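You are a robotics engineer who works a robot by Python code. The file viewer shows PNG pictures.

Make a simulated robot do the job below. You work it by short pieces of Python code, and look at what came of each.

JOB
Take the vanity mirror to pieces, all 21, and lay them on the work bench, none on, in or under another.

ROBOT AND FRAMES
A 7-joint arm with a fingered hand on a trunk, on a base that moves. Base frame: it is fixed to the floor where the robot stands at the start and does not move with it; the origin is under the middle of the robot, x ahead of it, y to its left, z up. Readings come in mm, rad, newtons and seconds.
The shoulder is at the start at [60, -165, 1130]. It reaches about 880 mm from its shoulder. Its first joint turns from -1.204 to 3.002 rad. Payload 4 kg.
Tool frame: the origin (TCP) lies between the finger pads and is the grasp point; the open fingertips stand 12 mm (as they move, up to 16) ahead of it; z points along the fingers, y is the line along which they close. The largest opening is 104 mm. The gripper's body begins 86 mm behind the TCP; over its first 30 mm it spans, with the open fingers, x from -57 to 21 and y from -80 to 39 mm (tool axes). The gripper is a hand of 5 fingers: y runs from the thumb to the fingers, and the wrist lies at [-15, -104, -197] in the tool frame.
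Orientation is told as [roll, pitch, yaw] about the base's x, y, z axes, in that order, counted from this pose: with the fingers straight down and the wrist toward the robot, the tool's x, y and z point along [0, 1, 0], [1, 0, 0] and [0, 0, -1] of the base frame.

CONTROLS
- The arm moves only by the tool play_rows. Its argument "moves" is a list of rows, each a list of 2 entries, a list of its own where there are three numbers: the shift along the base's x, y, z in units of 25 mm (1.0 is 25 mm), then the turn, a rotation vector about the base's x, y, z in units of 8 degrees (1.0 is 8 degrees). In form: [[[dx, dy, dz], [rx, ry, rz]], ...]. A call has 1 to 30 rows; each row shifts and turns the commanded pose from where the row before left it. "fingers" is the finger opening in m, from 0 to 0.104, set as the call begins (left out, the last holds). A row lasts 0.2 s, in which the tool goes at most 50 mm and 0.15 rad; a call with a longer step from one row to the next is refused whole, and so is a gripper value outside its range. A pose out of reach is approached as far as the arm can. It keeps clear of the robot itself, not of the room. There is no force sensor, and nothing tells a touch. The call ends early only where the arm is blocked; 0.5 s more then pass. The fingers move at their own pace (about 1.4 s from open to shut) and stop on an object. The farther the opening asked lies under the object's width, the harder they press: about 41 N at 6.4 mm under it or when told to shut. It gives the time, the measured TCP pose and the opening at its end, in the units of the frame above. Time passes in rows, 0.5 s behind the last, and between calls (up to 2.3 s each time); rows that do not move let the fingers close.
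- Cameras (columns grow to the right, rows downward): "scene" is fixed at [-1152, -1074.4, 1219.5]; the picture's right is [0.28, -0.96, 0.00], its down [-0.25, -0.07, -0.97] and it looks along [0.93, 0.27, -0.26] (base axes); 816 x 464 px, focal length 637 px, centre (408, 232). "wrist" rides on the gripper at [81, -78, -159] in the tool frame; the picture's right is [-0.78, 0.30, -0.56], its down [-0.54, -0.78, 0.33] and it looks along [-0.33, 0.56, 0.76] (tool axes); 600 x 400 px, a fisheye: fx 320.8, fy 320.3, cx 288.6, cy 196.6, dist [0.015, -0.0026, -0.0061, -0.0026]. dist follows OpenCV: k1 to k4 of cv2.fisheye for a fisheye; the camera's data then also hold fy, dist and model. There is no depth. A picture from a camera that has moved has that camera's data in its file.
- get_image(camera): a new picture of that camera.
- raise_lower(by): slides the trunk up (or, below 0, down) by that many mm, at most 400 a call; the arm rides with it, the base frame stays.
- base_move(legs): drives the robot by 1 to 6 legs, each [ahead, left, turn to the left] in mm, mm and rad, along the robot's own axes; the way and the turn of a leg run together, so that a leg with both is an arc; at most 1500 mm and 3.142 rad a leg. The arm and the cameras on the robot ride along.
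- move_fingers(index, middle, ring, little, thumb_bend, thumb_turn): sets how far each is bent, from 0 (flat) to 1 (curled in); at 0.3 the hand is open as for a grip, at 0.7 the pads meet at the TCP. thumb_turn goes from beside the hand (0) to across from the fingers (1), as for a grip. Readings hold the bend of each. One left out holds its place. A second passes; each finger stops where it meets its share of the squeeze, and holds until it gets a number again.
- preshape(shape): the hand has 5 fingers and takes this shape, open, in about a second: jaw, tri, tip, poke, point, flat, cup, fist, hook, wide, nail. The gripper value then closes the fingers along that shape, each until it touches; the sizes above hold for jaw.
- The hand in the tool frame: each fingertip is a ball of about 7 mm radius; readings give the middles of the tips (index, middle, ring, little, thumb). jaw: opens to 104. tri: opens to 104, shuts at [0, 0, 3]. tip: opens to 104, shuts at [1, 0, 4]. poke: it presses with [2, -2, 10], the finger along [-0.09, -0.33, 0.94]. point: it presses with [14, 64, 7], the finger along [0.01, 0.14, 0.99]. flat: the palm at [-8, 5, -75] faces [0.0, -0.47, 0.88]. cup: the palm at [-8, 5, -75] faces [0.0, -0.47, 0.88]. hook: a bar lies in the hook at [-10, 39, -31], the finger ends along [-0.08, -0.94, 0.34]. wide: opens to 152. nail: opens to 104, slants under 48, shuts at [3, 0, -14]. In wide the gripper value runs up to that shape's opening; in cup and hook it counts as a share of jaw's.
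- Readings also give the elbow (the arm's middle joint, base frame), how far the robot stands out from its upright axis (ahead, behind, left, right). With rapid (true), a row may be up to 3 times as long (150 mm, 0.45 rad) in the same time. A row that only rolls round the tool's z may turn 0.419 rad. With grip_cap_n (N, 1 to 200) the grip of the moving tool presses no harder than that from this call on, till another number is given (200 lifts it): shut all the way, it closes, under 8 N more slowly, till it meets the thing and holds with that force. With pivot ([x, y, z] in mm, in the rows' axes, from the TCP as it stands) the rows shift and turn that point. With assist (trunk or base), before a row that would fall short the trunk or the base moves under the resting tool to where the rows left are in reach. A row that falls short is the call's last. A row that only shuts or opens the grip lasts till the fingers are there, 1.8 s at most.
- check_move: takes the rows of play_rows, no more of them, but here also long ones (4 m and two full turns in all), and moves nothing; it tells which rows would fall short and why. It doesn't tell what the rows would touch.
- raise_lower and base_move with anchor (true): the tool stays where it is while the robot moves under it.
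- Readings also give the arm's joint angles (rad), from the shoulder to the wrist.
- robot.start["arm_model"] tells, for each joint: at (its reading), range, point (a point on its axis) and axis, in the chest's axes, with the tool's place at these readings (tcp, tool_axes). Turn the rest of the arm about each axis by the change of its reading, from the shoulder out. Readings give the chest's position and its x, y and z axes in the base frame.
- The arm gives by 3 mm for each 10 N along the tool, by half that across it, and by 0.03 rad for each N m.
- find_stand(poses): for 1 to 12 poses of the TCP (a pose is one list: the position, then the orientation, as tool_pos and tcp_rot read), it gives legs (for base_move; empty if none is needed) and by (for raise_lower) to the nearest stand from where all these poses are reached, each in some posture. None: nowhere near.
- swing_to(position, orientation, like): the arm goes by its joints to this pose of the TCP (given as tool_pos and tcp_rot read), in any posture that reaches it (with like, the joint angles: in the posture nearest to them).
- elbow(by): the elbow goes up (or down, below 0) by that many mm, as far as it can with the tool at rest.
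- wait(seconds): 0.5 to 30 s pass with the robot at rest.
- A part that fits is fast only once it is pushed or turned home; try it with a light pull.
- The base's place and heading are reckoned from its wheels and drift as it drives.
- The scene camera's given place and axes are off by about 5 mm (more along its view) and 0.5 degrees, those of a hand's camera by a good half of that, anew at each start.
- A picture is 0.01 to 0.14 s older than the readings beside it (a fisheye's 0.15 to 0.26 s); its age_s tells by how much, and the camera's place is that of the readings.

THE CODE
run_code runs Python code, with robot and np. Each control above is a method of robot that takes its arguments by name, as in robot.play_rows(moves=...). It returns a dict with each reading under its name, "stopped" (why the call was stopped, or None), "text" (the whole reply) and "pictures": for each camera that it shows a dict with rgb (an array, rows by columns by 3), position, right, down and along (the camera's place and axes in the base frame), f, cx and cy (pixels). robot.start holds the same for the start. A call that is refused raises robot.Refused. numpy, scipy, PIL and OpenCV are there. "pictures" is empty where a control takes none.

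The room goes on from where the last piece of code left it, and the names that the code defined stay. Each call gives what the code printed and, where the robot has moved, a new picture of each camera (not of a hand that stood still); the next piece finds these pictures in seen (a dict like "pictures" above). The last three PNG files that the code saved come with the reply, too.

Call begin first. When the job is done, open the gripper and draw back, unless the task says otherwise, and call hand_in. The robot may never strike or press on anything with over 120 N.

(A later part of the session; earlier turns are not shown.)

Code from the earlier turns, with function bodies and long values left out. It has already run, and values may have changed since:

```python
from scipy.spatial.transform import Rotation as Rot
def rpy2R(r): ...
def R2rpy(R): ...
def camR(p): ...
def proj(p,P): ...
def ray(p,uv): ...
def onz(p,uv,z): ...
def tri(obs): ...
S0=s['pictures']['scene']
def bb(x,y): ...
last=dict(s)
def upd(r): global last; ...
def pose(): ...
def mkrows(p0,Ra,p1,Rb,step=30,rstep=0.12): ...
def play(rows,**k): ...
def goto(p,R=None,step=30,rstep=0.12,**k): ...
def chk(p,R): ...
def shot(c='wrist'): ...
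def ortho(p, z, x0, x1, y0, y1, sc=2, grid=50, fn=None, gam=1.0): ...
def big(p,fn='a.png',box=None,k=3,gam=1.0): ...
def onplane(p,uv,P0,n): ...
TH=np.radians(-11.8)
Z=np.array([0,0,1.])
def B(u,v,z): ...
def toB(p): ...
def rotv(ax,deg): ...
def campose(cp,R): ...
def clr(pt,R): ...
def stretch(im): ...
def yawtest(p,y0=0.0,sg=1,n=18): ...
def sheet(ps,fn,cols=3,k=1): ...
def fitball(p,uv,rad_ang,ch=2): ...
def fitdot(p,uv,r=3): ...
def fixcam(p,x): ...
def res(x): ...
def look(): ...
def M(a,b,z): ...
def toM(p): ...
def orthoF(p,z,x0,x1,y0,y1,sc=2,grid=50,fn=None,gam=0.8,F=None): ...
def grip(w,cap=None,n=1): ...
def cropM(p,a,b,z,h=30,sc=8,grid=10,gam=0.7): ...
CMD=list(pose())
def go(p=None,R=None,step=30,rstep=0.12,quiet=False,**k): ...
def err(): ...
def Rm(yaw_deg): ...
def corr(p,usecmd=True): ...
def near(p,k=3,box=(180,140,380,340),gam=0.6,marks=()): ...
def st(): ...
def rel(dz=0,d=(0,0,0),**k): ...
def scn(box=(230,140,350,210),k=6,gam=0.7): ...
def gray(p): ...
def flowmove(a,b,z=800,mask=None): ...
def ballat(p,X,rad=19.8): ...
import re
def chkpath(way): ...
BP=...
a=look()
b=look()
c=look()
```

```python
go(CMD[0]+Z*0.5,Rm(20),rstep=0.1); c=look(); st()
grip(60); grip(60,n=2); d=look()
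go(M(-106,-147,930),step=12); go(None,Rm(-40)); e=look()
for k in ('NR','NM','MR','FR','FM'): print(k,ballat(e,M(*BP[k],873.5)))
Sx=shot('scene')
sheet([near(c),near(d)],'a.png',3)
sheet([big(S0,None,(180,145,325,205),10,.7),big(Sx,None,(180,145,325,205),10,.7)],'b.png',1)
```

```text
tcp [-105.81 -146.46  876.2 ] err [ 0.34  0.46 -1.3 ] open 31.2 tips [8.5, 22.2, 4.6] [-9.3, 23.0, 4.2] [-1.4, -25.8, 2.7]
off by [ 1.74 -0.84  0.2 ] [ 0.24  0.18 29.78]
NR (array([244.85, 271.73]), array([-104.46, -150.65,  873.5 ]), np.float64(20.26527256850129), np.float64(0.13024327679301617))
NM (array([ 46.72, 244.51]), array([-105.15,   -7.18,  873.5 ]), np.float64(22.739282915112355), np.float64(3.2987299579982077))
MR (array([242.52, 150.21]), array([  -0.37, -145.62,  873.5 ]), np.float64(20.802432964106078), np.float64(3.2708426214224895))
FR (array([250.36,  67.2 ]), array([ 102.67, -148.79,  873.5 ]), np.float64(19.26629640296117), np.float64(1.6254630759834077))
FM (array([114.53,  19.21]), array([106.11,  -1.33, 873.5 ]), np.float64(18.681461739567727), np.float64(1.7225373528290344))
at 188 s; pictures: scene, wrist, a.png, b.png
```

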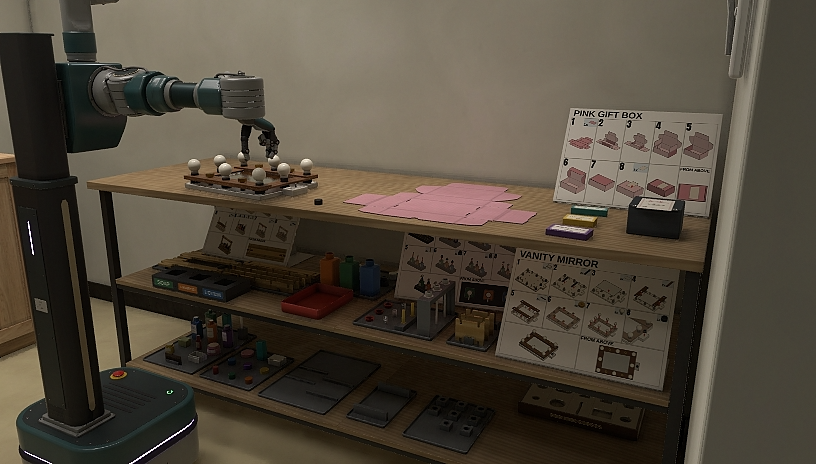

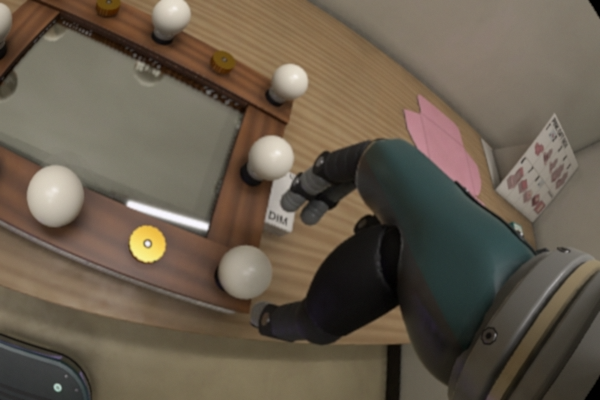

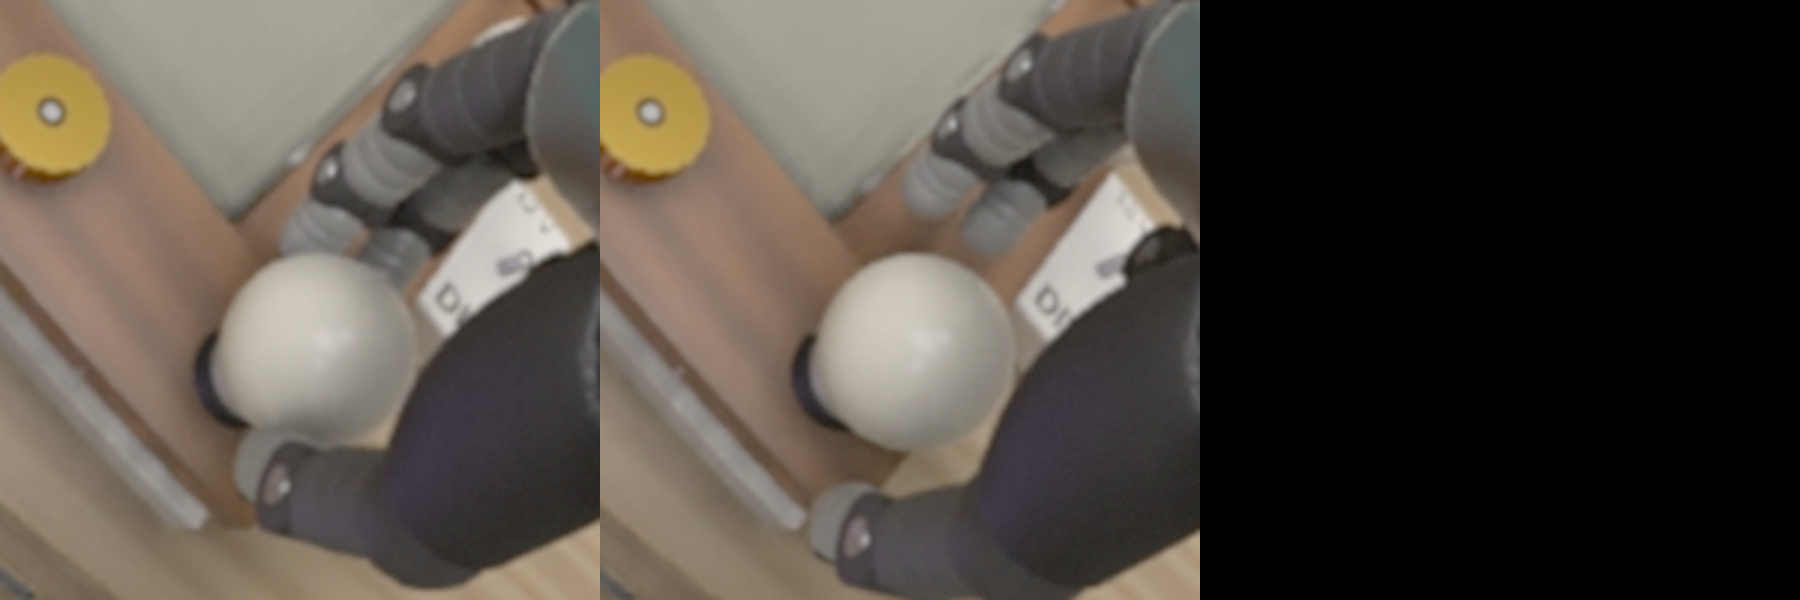

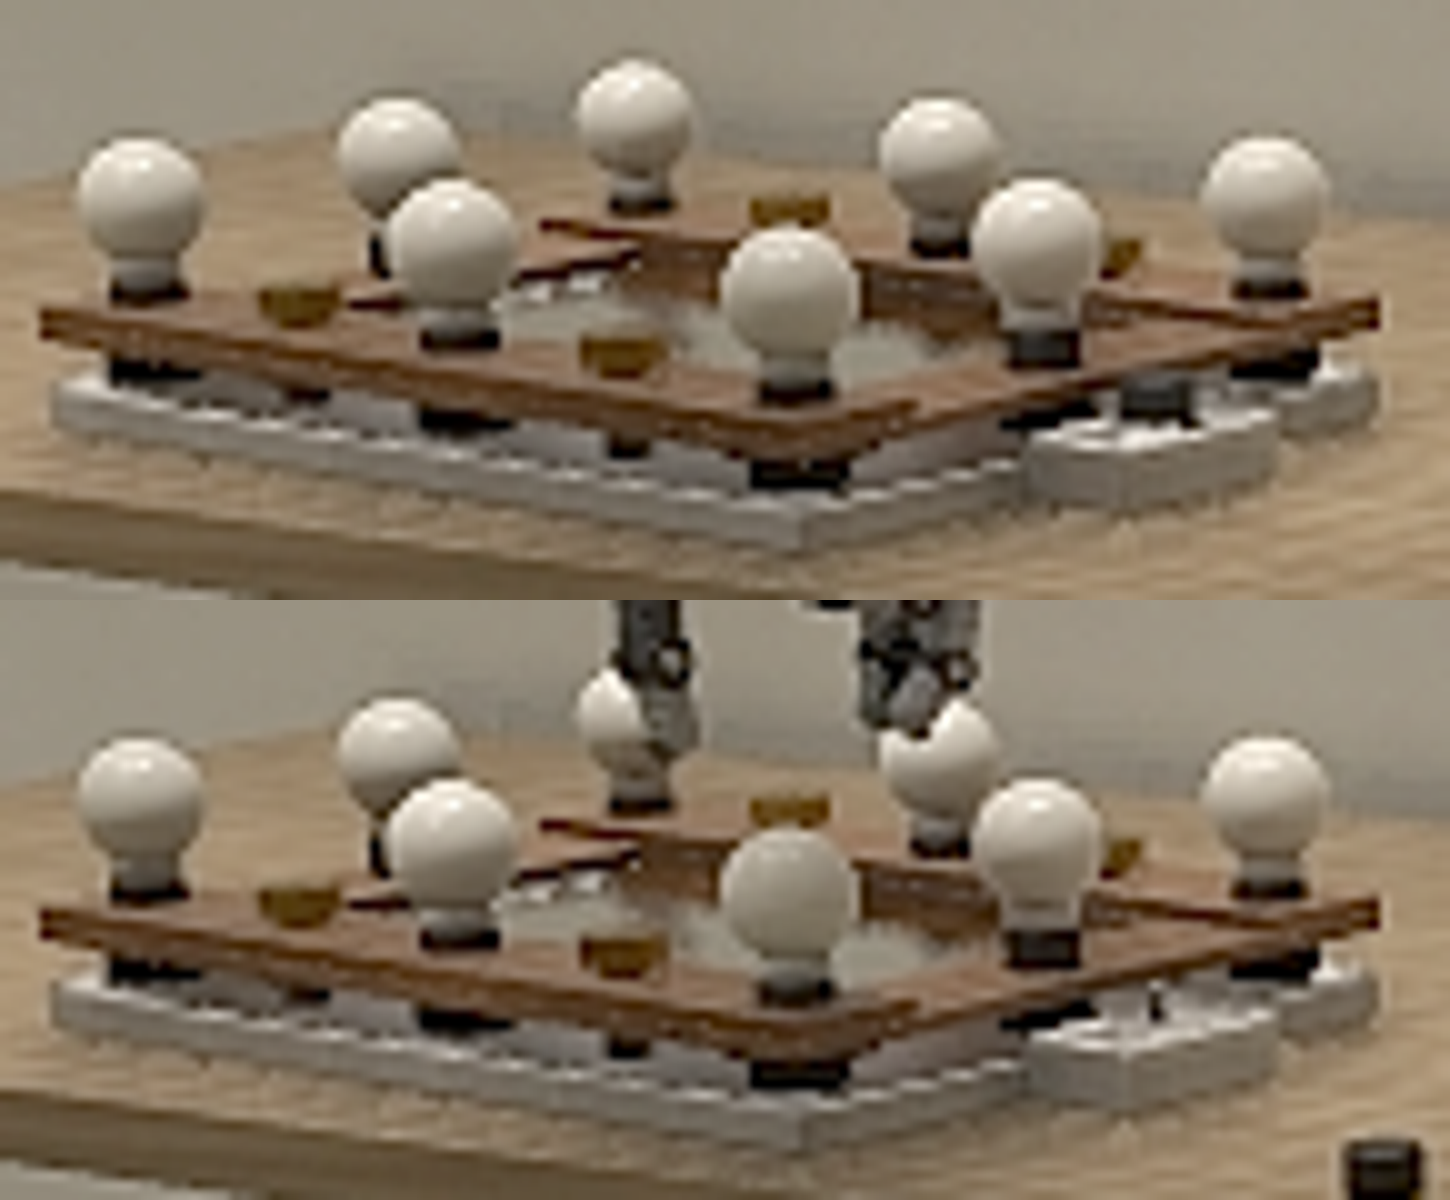

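```python
PL=[None]
def play(rows,**k):
    for i in range(0,len(rows),30):
        r=upd(robot.play_rows(moves=rows[i:i+30],**k)); PL[0]=r
        extra=[l for l in r['text'].split('\n') if not re.match(r'(time_s|tool_pos|tcp_rot|opening|shape|bend|fingertips|joint angles|elbow|joints allow|trunk travel|robot x|stands out|chest|at \d)',l)]
        if extra: print('TXT',extra)
        if r.get('stopped'): break
    return r
def resync(n=6):
    CMD[0],CMD[1]=pose(); E=[];ER=[]
    for i in range(n):
        rel(3 if i%2==0 else -3,quiet=True); e,er=err(); E.append(e); ER.append(er)
    CMD[0]=CMD[0]+np.mean(E,0); CMD[1]=Rot.from_rotvec(np.mean(ER,0)).as_matrix()@CMD[1]
    print('resync',np.mean(E,0),np.degrees(np.mean(ER,0)),np.std(E,0))
print(last['joint angles'],last['trunk travel left (down, up)'])
resync(8)
print(chkpath([(CMD[0],Rm(-100))]))
print(chkpath([(M(-106,-147,877),CMD[1]),(M(-106,-147,877),Rm(-100))]))
```

```text
[1.864, 1.587, -1.841, 2.512, -2.162, 1.374, -1.878] [-619.0, 291.0]
resync [-0.59  0.8  -0.91] [0. 0. 0.] [0.53 0.83 0.91]
('would fall short: row 1 (row 1: joint 4 at its end (1 is at the shoulder); short by 2.0 mm and 0.14 rad; another posture of the arm reaches the last pose; with assist the robot looks for a place from which the rows are in reach)', [6])
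('every row is in reach', [1, 7])
at 192 s; pictures: scene, wrist
```

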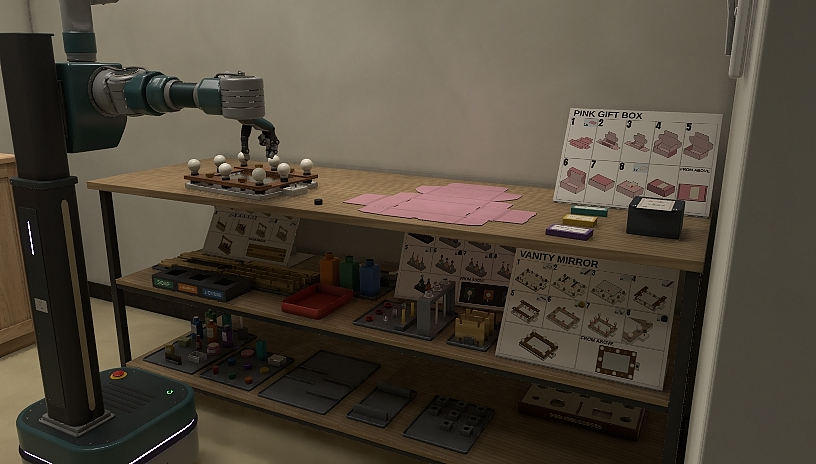

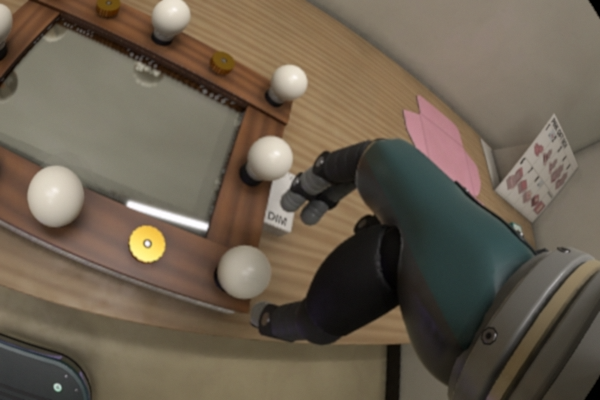

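```python
class Short(Exception): pass
def go(p=None,R=None,step=30,rstep=0.12,quiet=False,check=True,tol=8,**k):
    p0,Ra=CMD
    if R is None: R=Ra
    if p is None: p=p0
    p=np.asarray(p,float)
    rows=mkrows(p0,Ra,p,R,step,rstep)
    if check:
        rr=rows if len(rows)<=30 else mkrows(p0,Ra,p,R,100,0.3)
        t=robot.check_move(moves=rr)['text']
        if not t.startswith('every'): raise Short('not moved: '+t.split('\nfingertips')[0])
    r=play(rows,**k)
    CMD[0]=p.copy();CMD[1]=R.copy()
    e,er=err()
    if r.get('stopped') or np.linalg.norm(e)>tol or np.linalg.norm(er)>0.07:
        raise Short('moved but off by %s %s %s'%(e,np.degrees(er),r.get('stopped')))
    if not quiet and (np.linalg.norm(e)>4 or np.linalg.norm(er)>0.03): print('off by',e,np.degrees(er))
    ERRS.append(np.r_[e,np.degrees(er)])
    return r
ERRS=[]
upd(robot.raise_lower(by=130)); CMD[0]=CMD[0]+Z*130; print(err())
for k,(a_,b_) in BP.items():
    p=M(a_,b_,877); t,idx=chkpath([(p+Z*60,Rm(-40)),(p,Rm(-100)),(p,Rm(20)),(p+Z*60,Rm(20)),(p+Z*60,Rm(-100))]); print(k,idx,t[:170])
for y,z in [(-40,980),(-60,960),(-30,950),(0,940),(-20,935),(-40,930)]: go(M(-106,-147,z),Rm(y))
print(np.array(ERRS),np.mean(ERRS,0))
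e=look()
for k in ('NR','NM','MR','FR','FM'): print(k,ballat(e,M(*BP[k],873.5)))
```

```text
(array([-0.21,  0.2 , -1.09]), array([0., 0., 0.]))
NL [4, 8, 16, 17, 25] would fall short: row 1, 2 (row 1: joint 4 at its end (1 is at the shoulder); short by 70.0 mm and 0.122 rad; another posture of the arm reaches the last pose; with assis
NM [2, 6, 14, 15, 23] would fall short: row 1, 2 (row 1: joint 4 at its end (1 is at the shoulder); short by 90.0 mm and 0.244 rad; another posture of the arm reaches the last pose; with assis
NR [2, 6, 14, 15, 23] every row is in reach
ML [4, 8, 16, 17, 25] every row is in reach
MR [2, 6, 14, 15, 23] every row is in reach
FL [4, 8, 16, 17, 25] every row is in reach
FM [3, 7, 15, 16, 24] every row is in reach
FR [3, 7, 15, 16, 24] every row is in reach
TXT ['out of reach, approached as far as the arm can: row 2 (row 2: joint 4 at its end (1 is at the shoulder); short by 17.0 mm and 0.105 rad)']
Traceback (most recent call last):
  File "code32", line 25, in <module>
    for y,z in [(-40,980),(-60,960),(-30,950),(0,940),(-20,935),(-40,930)]: go(M(-106,-147,z),Rm(y))
                                                                            ~~^^^^^^^^^^^^^^^^^^^^^^
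  File "code32", line 17, in go
    raise Short('moved but off by %s %s %s'%(e,np.degrees(er),r.get('stopped')))
Short: moved but off by [ 2.84 -0.64 63.1 ] [ 0.49  0.41 24.16] None
at 195 s; pictures: scene, wrist
```

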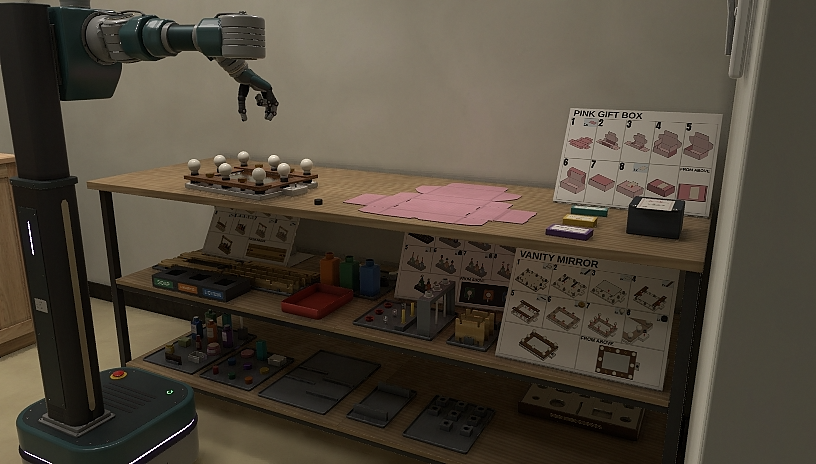

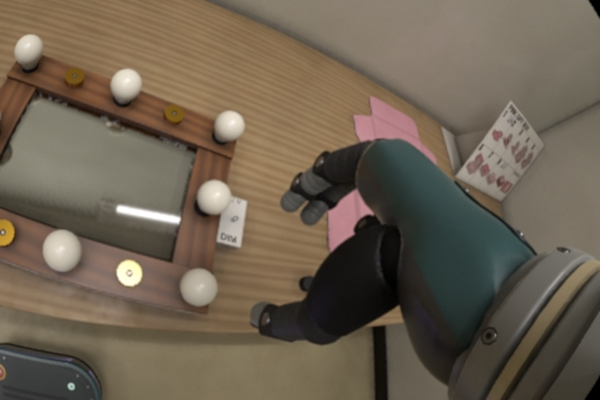

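```python
def shoulder():
    x,y,h=last['robot x, y, heading']; return np.array([x+57*np.cos(h)+164*np.sin(h),y+57*np.sin(h)-164*np.cos(h),last['chest position'][2]])
def wdist(p,R): return np.linalg.norm(p+R@np.array([-15,-104,-197.])-shoulder())
print(wdist(*pose()),last['joint angles'])
_go=go
def go(p=None,R=None,**k):
    p0,Ra=CMD
    Rb=Ra if R is None else R; p1=p0 if p is None else np.asarray(p,float)
    rv=Rot.from_matrix(Rb@Ra.T).as_rotvec()
    ds=[wdist(p0+(p1-p0)*t,Rot.from_rotvec(rv*t).as_matrix()@Ra) for t in np.linspace(0.1,1,10)]
    if min(ds)<min(252,wdist(p0,Ra)-0.5): raise Short('too near shoulder %s'%np.round(ds))
    return _go(p,R,**k)
CMD[0],CMD[1]=pose()
go(M(-106,-147,940),tol=30); CMD[0],CMD[1]=pose(); ERRS.clear()
for y,z in [(-40,935),(-60,940),(-30,930),(0,940),(-20,935),(-80,935),(-50,925),(-40,930)]: go(M(-106,-147,z),Rm(y))
print(np.array(ERRS))
def rebias(n=8):
    m=np.mean(ERRS[-n:],0); CMD[0]=CMD[0]+m[:3]; CMD[1]=Rot.from_rotvec(np.radians(m[3:])).as_matrix()@CMD[1]; ERRS.clear(); print('rebias',m)
rebias(); go(M(-106,-147,930),Rm(-40))
e=look()
for k in ('NR','NM','MR','FR'): print(k,ballat(e,M(*BP[k],873.5)))
```

```text
245.8294743401511 [1.829, 1.543, -1.878, 2.513, -2.238, 1.414, -1.728]
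off by [ 3.64 -2.94  0.3 ] [ 0.05 -0.03  0.06]
off by [-4.06  2.86  0.9 ] [ 0.02 -0.05 -0.33]
[[-1.16  0.66  1.   -0.26 -0.23 -0.19]
 [-2.66  0.46  0.9   0.03 -0.11 -0.18]
 [-2.26  0.36  0.   -0.08  0.08  0.01]
 [-2.96  2.06  0.7  -0.07 -0.04 -0.14]
 [-2.36  0.76  0.2   0.06 -0.11 -0.08]
 [-2.06 -0.64  0.8   0.01  0.06 -0.24]
 [-4.06  2.86  0.9   0.02 -0.05 -0.33]
 [-2.36  1.06  0.5  -0.32  0.07 -0.13]]
rebias [-2.48  0.95  0.62 -0.08 -0.04 -0.16]
NR (array([245.96, 267.7 ]), array([-105.51, -148.13,  873.5 ]), np.float64(20.42817344276424), np.float64(0.14037839647906836))
NM (array([ 42.76, 308.69]), array([-106.02,    0.11,  873.5 ]), np.float64(20.349359376333922), np.float64(0.15326915463085733))
MR (array([214.24, 141.02]), array([   1.64, -147.54,  873.5 ]), np.float64(20.238653168403847), np.float64(0.16765332565728208))
FR (array([195.22,  46.38]), array([ 109.31, -147.41,  873.5 ]), np.float64(19.681813853187972), np.float64(0.11982574511526956))
at 209 s; pictures: scene, wrist
```

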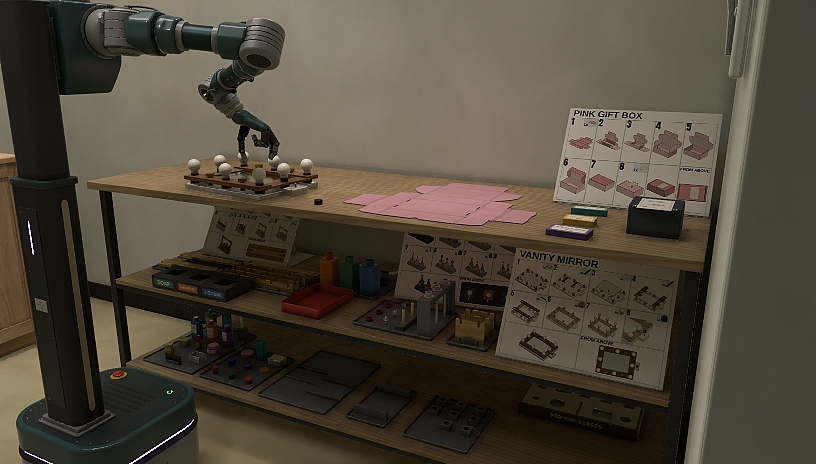

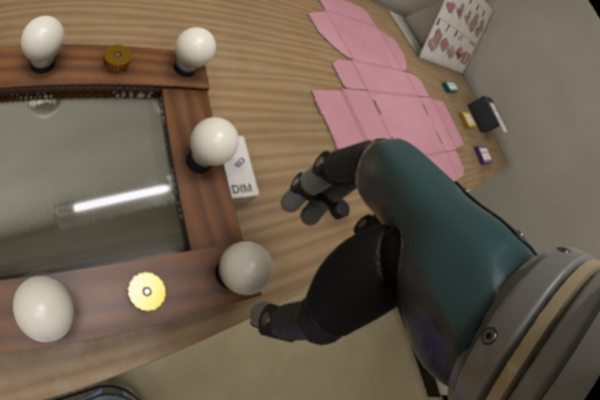

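```python
def pull(dz=4,z=835,ref=None):
    a=look(); rel(dz,step=1.5,quiet=True,tol=12); b=look(); m=flowmove(a,b,z)
    return a,b,m[0],err()[0]
def stroke(p,y0=-100,y1=20,cap=10,w=60,rise=0.5):
    go(p,Rm(y0),rstep=0.14)
    grip(0,cap); grip(0,cap,1); o1=last['opening']
    go(p+Z*rise,Rm(y1),rstep=0.1,quiet=True)
    return o1,last['opening'],err()[0]
p=M(-106,-147,877)
go(p,step=12)
print(stroke(p))
a,b,m,e=pull(); print(m,e); st()
sheet([near(a),near(b)],'a.png',2)
```

```text
(32.2, 33.4, array([1.94, 0.56, 1.3 ]))
[-0.78 -0.17  1.44] [-0.56  0.16 -0.7 ]
tcp [-106.58 -147.01  880.8 ] err [-0.56  0.16 -0.7 ] open 33.9 tips [10.1, 22.4, 3.5] [-8.7, 22.9, 3.9] [0.4, -27.4, 2.2]
at 224 s; pictures: scene, wrist, a.png
```

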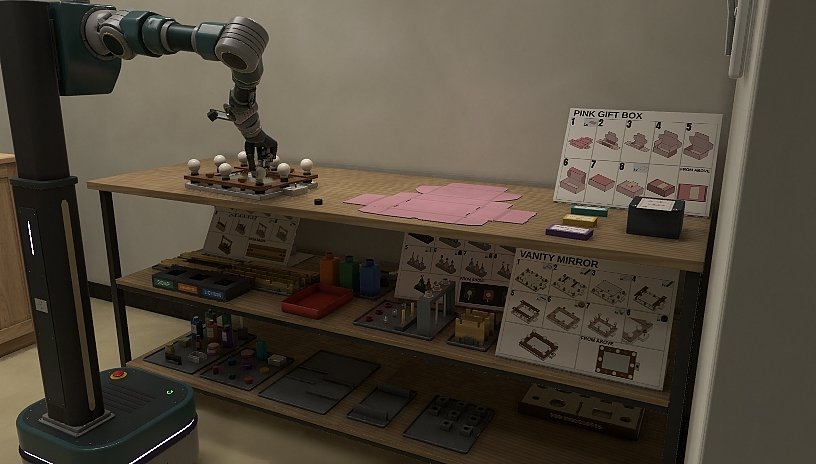

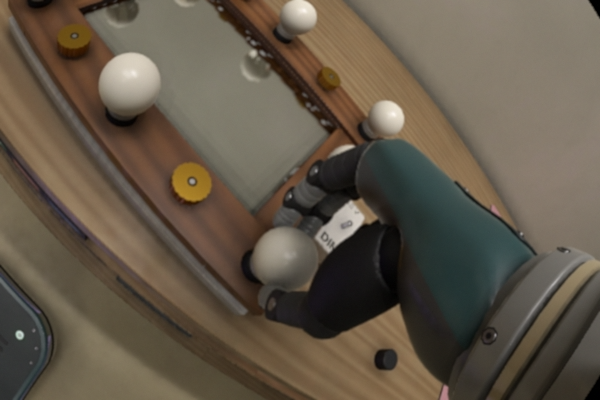

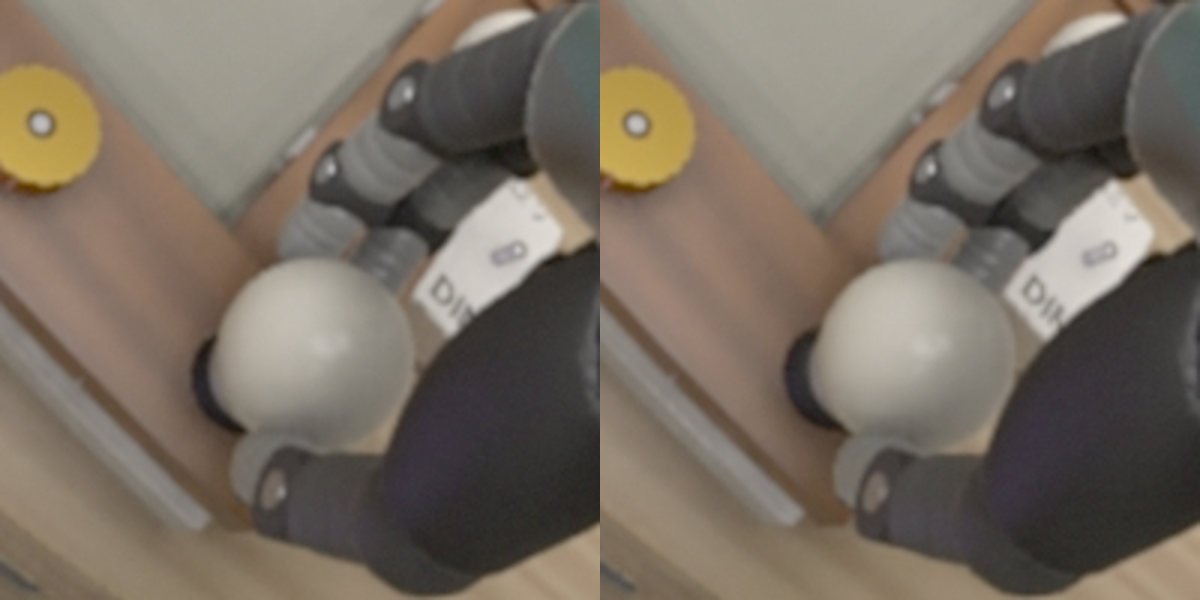

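```python
a2,b2,m,e=pull(); print(m,e); st()
ims=[near(a),near(b),near(b2)]
if e[2]>-2.5 and m[2]>2.5:
    a3,b3,m,e=pull(6); print(m,e); ims.append(near(b3))
sheet(ims,'a.png',4,0.75); scn((220,130,320,210),8).save('b.png')
```

```text
[0.66 0.16 2.88] [ 1.64  0.66 -0.3 ]
tcp [-104.62 -145.89  885.2 ] err [ 1.64  0.66 -0.3 ] open 34.2 tips [10.1, 22.4, 3.5] [-8.7, 22.9, 3.9] [1.0, -27.1, 3.3]
[ 1.23 -0.45  6.02] [ 1.14 -1.04 -1.3 ]
at 228 s; pictures: scene, wrist, a.png, b.png
```

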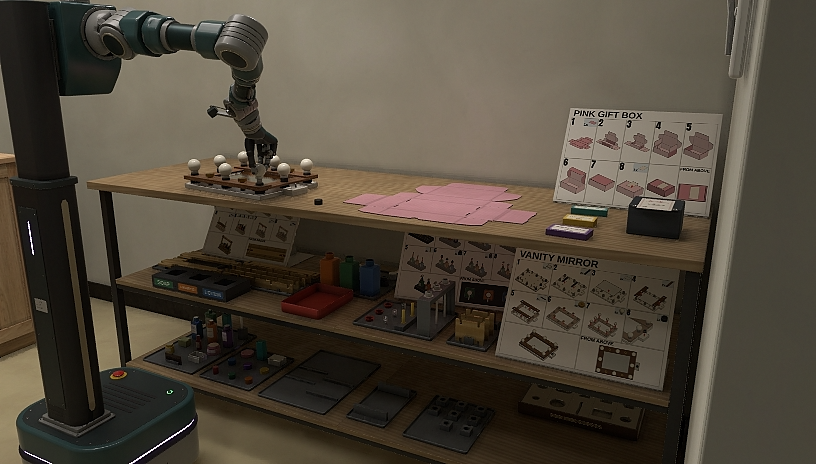

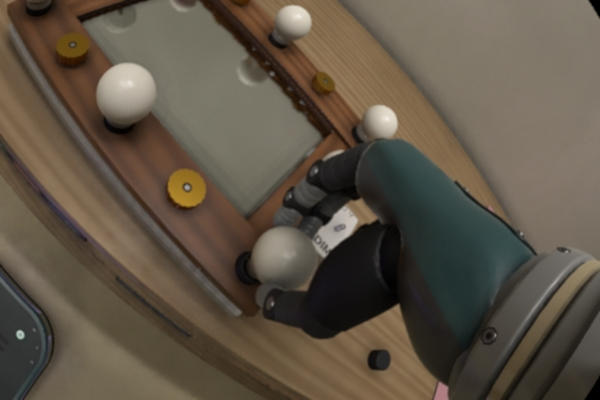

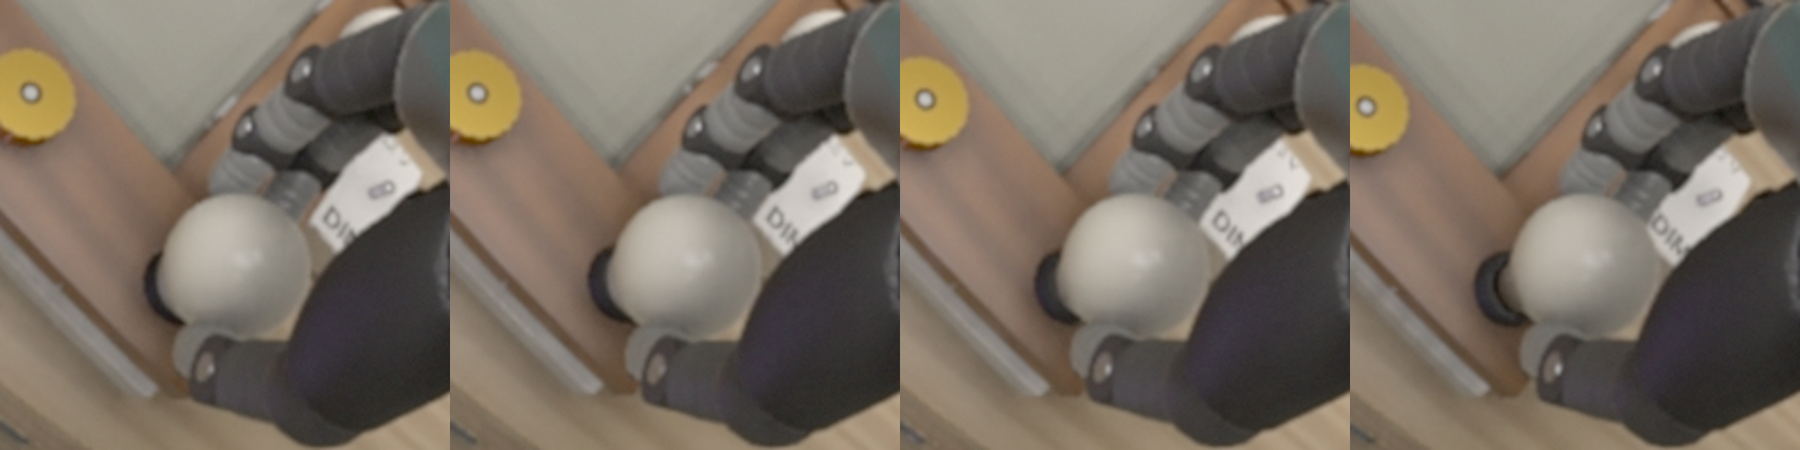

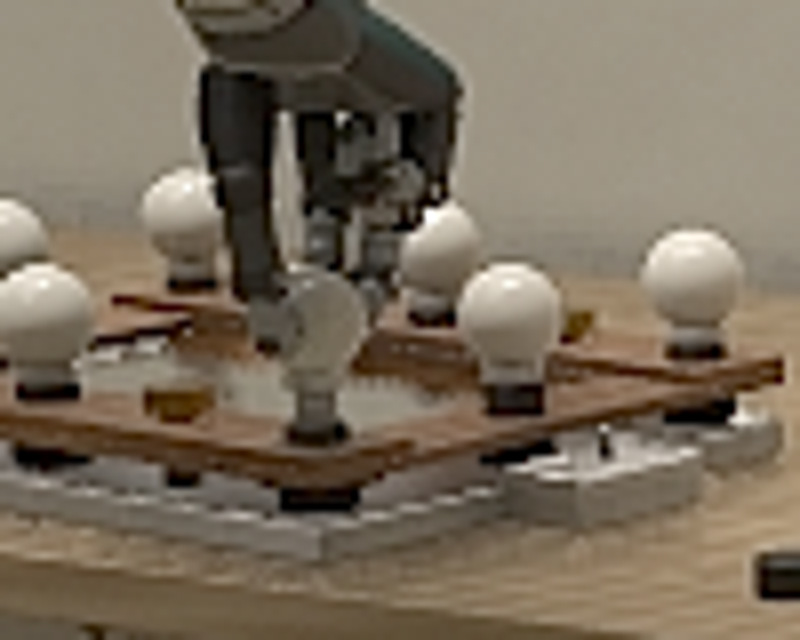

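```python
rel(14,step=4); rel(35,step=12); a=look(); st()
scn((230,120,310,200),10).save('b.png'); near(a).save('a.png')
```

```text
off by [ 0.54 -0.04  1.4 ] [-0.12  0.23 -2.38]
off by [-0.56 -0.44  2.2 ] [-0.12  0.23 -2.38]
tcp [-106.4  -147.58  942.5 ] err [-0.56 -0.44  2.  ] open 34.2 tips [10.1, 22.4, 3.5] [-8.7, 22.9, 3.9] [1.0, -27.1, 3.3]
at 231 s; pictures: scene, wrist, b.png, a.png
```

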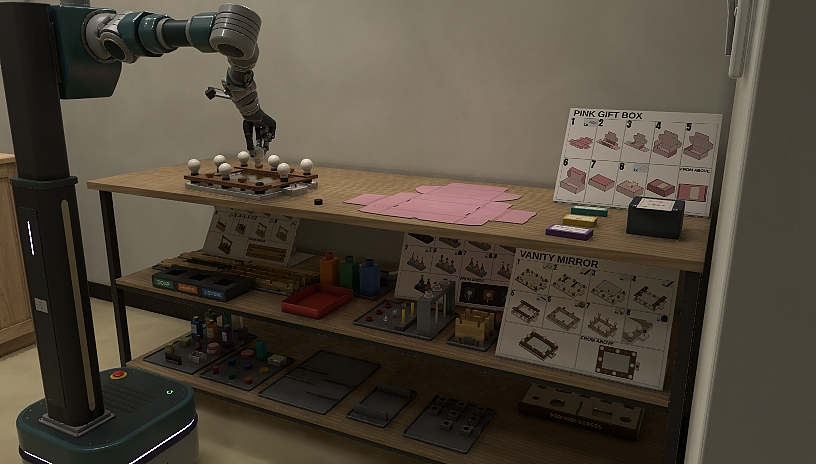

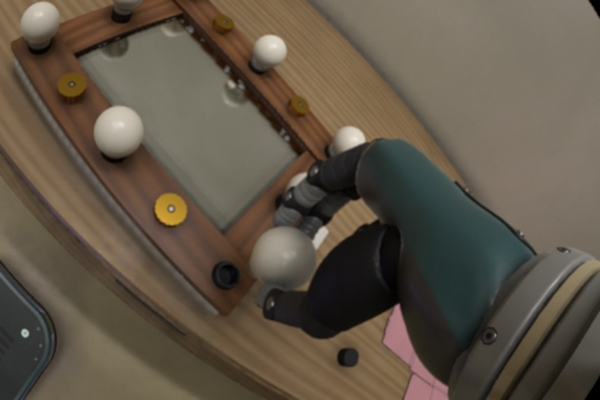

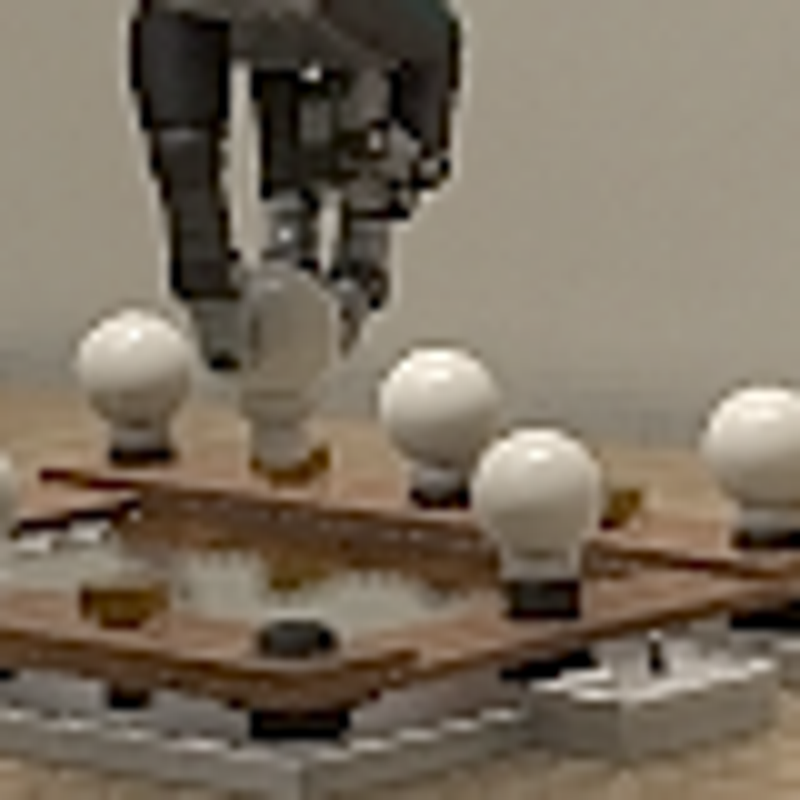

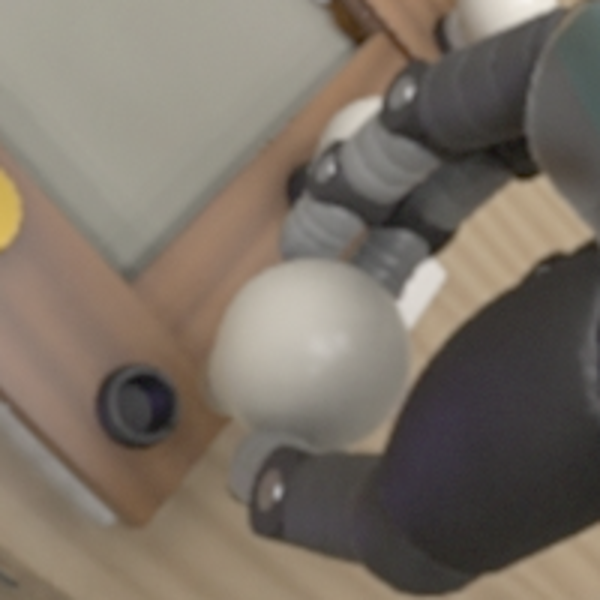

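```python
print(last['joint angles'],np.degrees(err()[1]))
def trunk_to(zc):
    d=zc-last['chest position'][2]
    if abs(d)>8:
        upd(robot.raise_lower(by=float(d))); CMD[0]=CMD[0]+Z*d
def Rb_(yaw_deg): return rpy2R([0,0,TH+np.radians(yaw_deg)])
go(M(-60,-190,965),Rm(-10),tol=10); print(np.degrees(err()[1]),last['joint angles'])
def Rlay(yaw=-70,T=35):
    R=Rb_(yaw); return R@rotv([0,1,0],T)   # tool z swings toward tool +x
Rl=Rlay(); print(toB(Rl[:,2]),toB(Rl@np.array([-15,-104,-197.])))
go(B(780,-150,1045),Rb_(-60)); trunk_to(1170); print(err())
BC=np.array([0,-1,4.])
def layplan(u,v,Rl,T=35,L=43):
    h=Rl[:,2].copy(); h[2]=0; h/=np.linalg.norm(h)   # foot direction
    end=B(u,v,820); out=[]
    for t in (T-0,45,55,63,68,71.5):
        t=np.radians(t); t1=np.radians(71.5)
        c=end+h*(L*np.sin(t1)-7*np.cos(t1))-h*(L*np.sin(t)-7*np.cos(t)); c[2]=800+L*np.cos(t)+7*np.sin(t)
        out.append(c-Rl@BC)
    return out
pl=layplan(940,-130,Rl); print(np.array([toB(q) for q in pl]))
go(pl[0]+Z*90,Rl); go(pl[0]+Z*6,step=15); a=look(); s1=scn((290,120,400,210),6)
print(last['joint angles'])
sheet([near(a)],'a.png',1); s1.save('b.png')
```

```text
[0.644, 1.639, -1.138, 2.353, -2.436, 0.71, -2.222] [-0.12  0.28 -2.38]
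off by [-1.03 -0.04 -0.4 ] [ 0.14  0.25 -2.69]
[ 0.14  0.25 -2.69] [0.712, 1.548, -1.054, 2.288, -2.456, 1.091, -1.817]
[ 0.54  0.2  -0.82] [-153.3    54.88  152.77]
off by [0.56 0.94 2.3 ] [ 0.16  0.47 -2.63]
(array([0.16, 2.04, 3.  ]), array([ 0.  ,  0.01, -0.04]))
[[ 956.63 -125.01  842.52]
 [ 950.5  -127.24  838.63]
 [ 945.09 -129.21  833.67]
 [ 941.4  -130.55  829.04]
 [ 939.42 -131.28  825.87]
 [ 938.19 -131.72  823.56]]
off by [ 1.45 -0.2   0.48] [ 1.38  0.46 -1.62]
off by [-0.95  0.8   1.18] [ 1.27  0.45 -1.62]
[1.185, 0.557, -1.182, 0.674, -2.597, 0.84, -1.271]
at 241 s; pictures: scene, wrist, a.png, b.png
```

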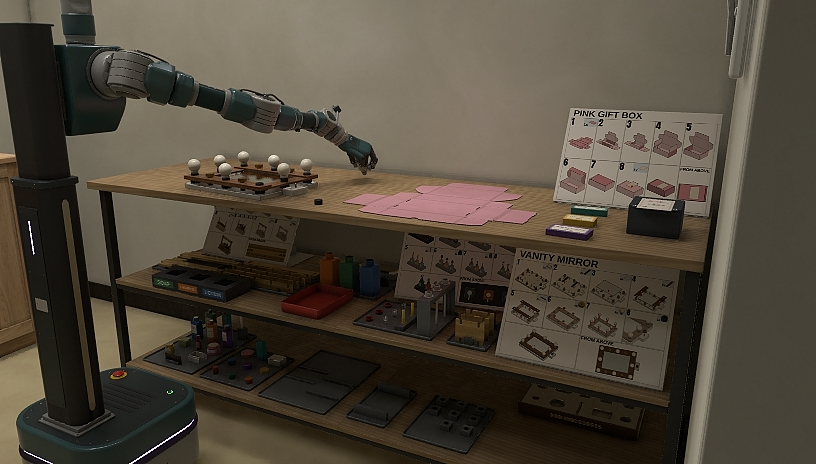

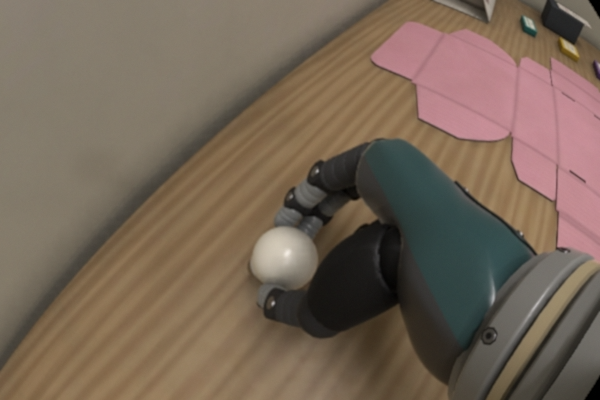

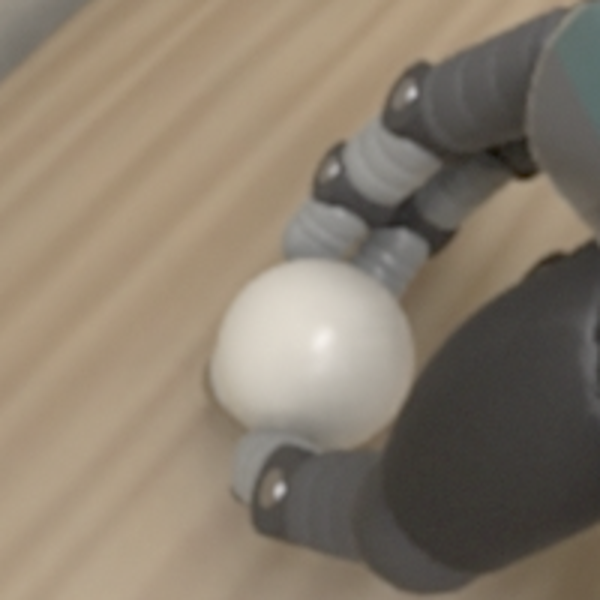

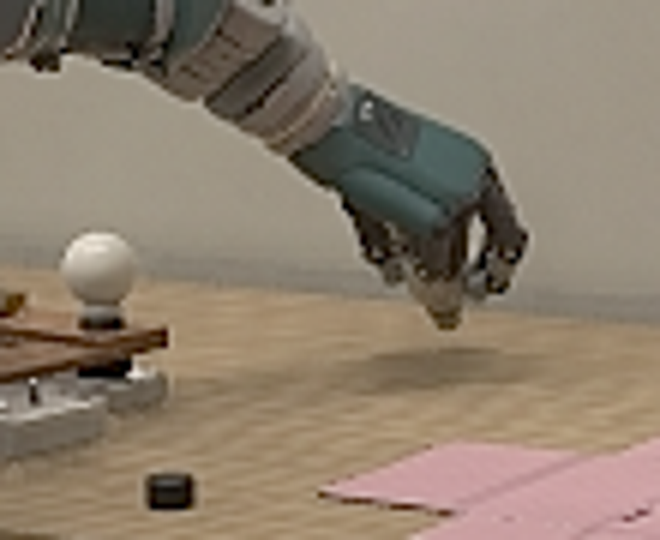

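```python
grip(0,5); ims=[];ss=[]
for i,q in enumerate(pl):
    go(q,step=3,quiet=True,check=False)
    if i in (0,2,5): ims.append(near(look())); ss.append(scn((320,140,400,200),7)); print(err()[0],last['opening'])
sheet(ims,'a.png',3); sheet(ss,'b.png',3)
```

```text
[-0.45  0.6   1.18] 33.8
[0.8  1.45 3.23] 33.8
[0.78 1.1  2.44] 33.8
at 248 s; pictures: scene, wrist, a.png, b.png
```

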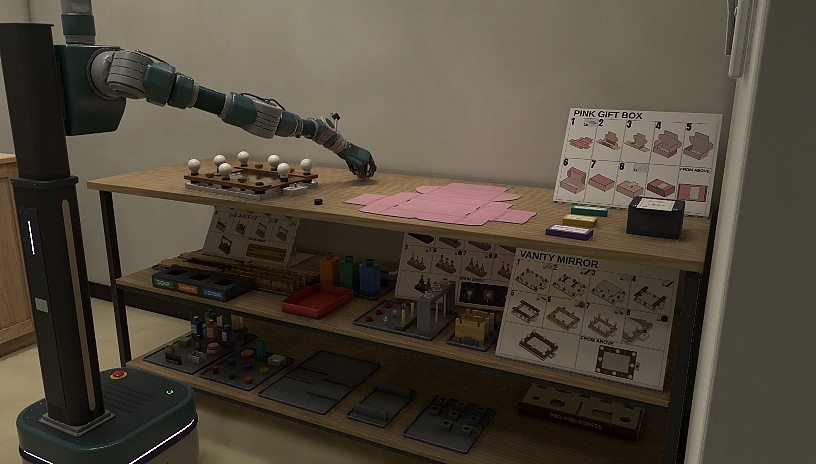

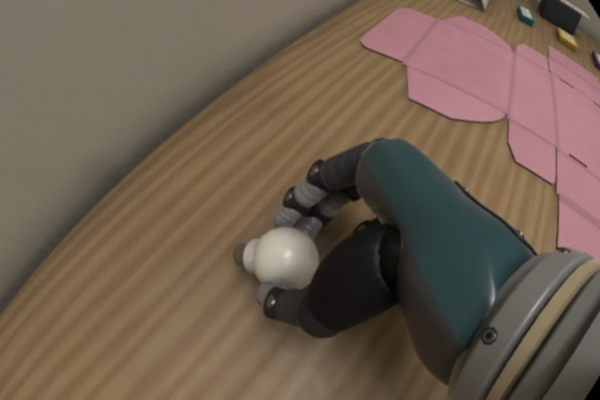

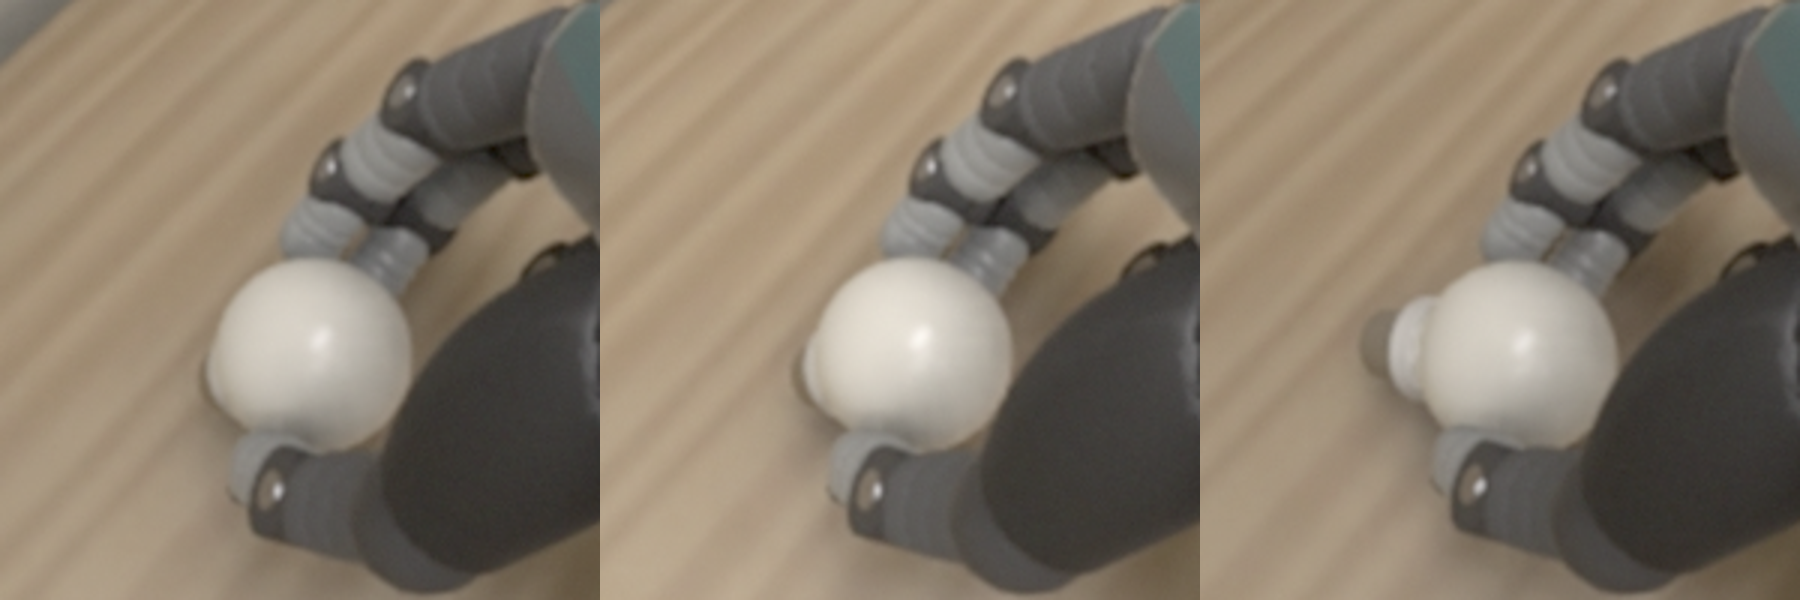

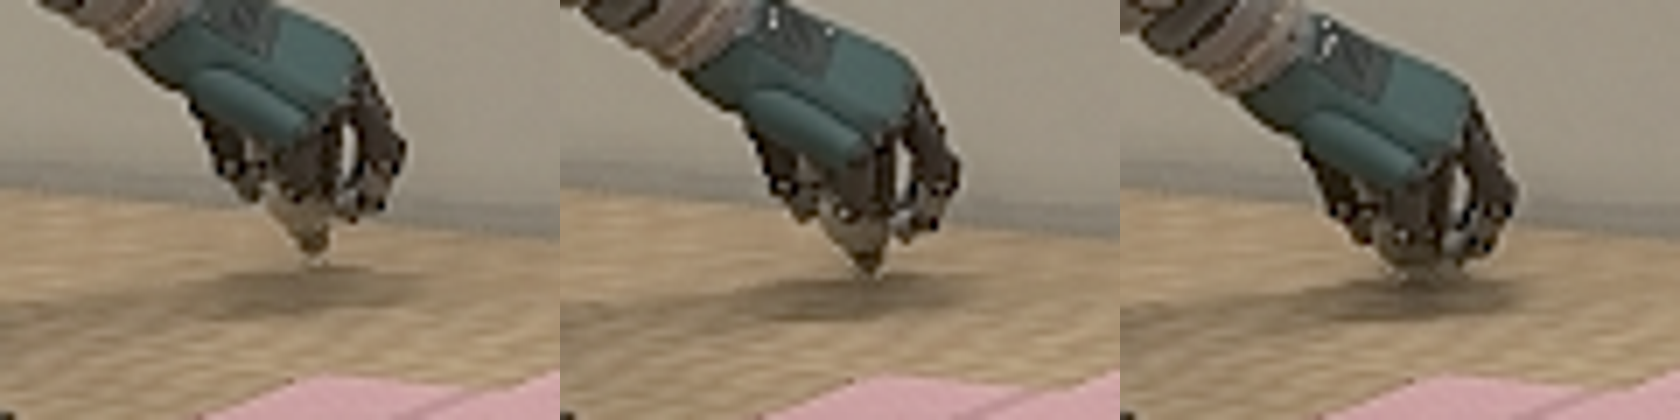

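```python
a0=look(); ims=[near(a0)]
for i in range(3):
    rel(-2.2,step=2.2,quiet=True,check=False); b=look(); print(CMD[0][2],pose()[0][2],flowmove(a0,b)[0]); ims.append(near(b))
sheet(ims,'a.png',4,0.75); scn((320,140,400,200),7).save('b.png')
```

```text
821.3589739890182 824.7 [-0.15 -0.53 -1.66]
819.1589739890181 821.7 [-0.63  0.22 -6.23]
816.9589739890181 820.6 [-0.63 -0.74 -5.21]
at 252 s; pictures: scene, wrist, a.png, b.png
```

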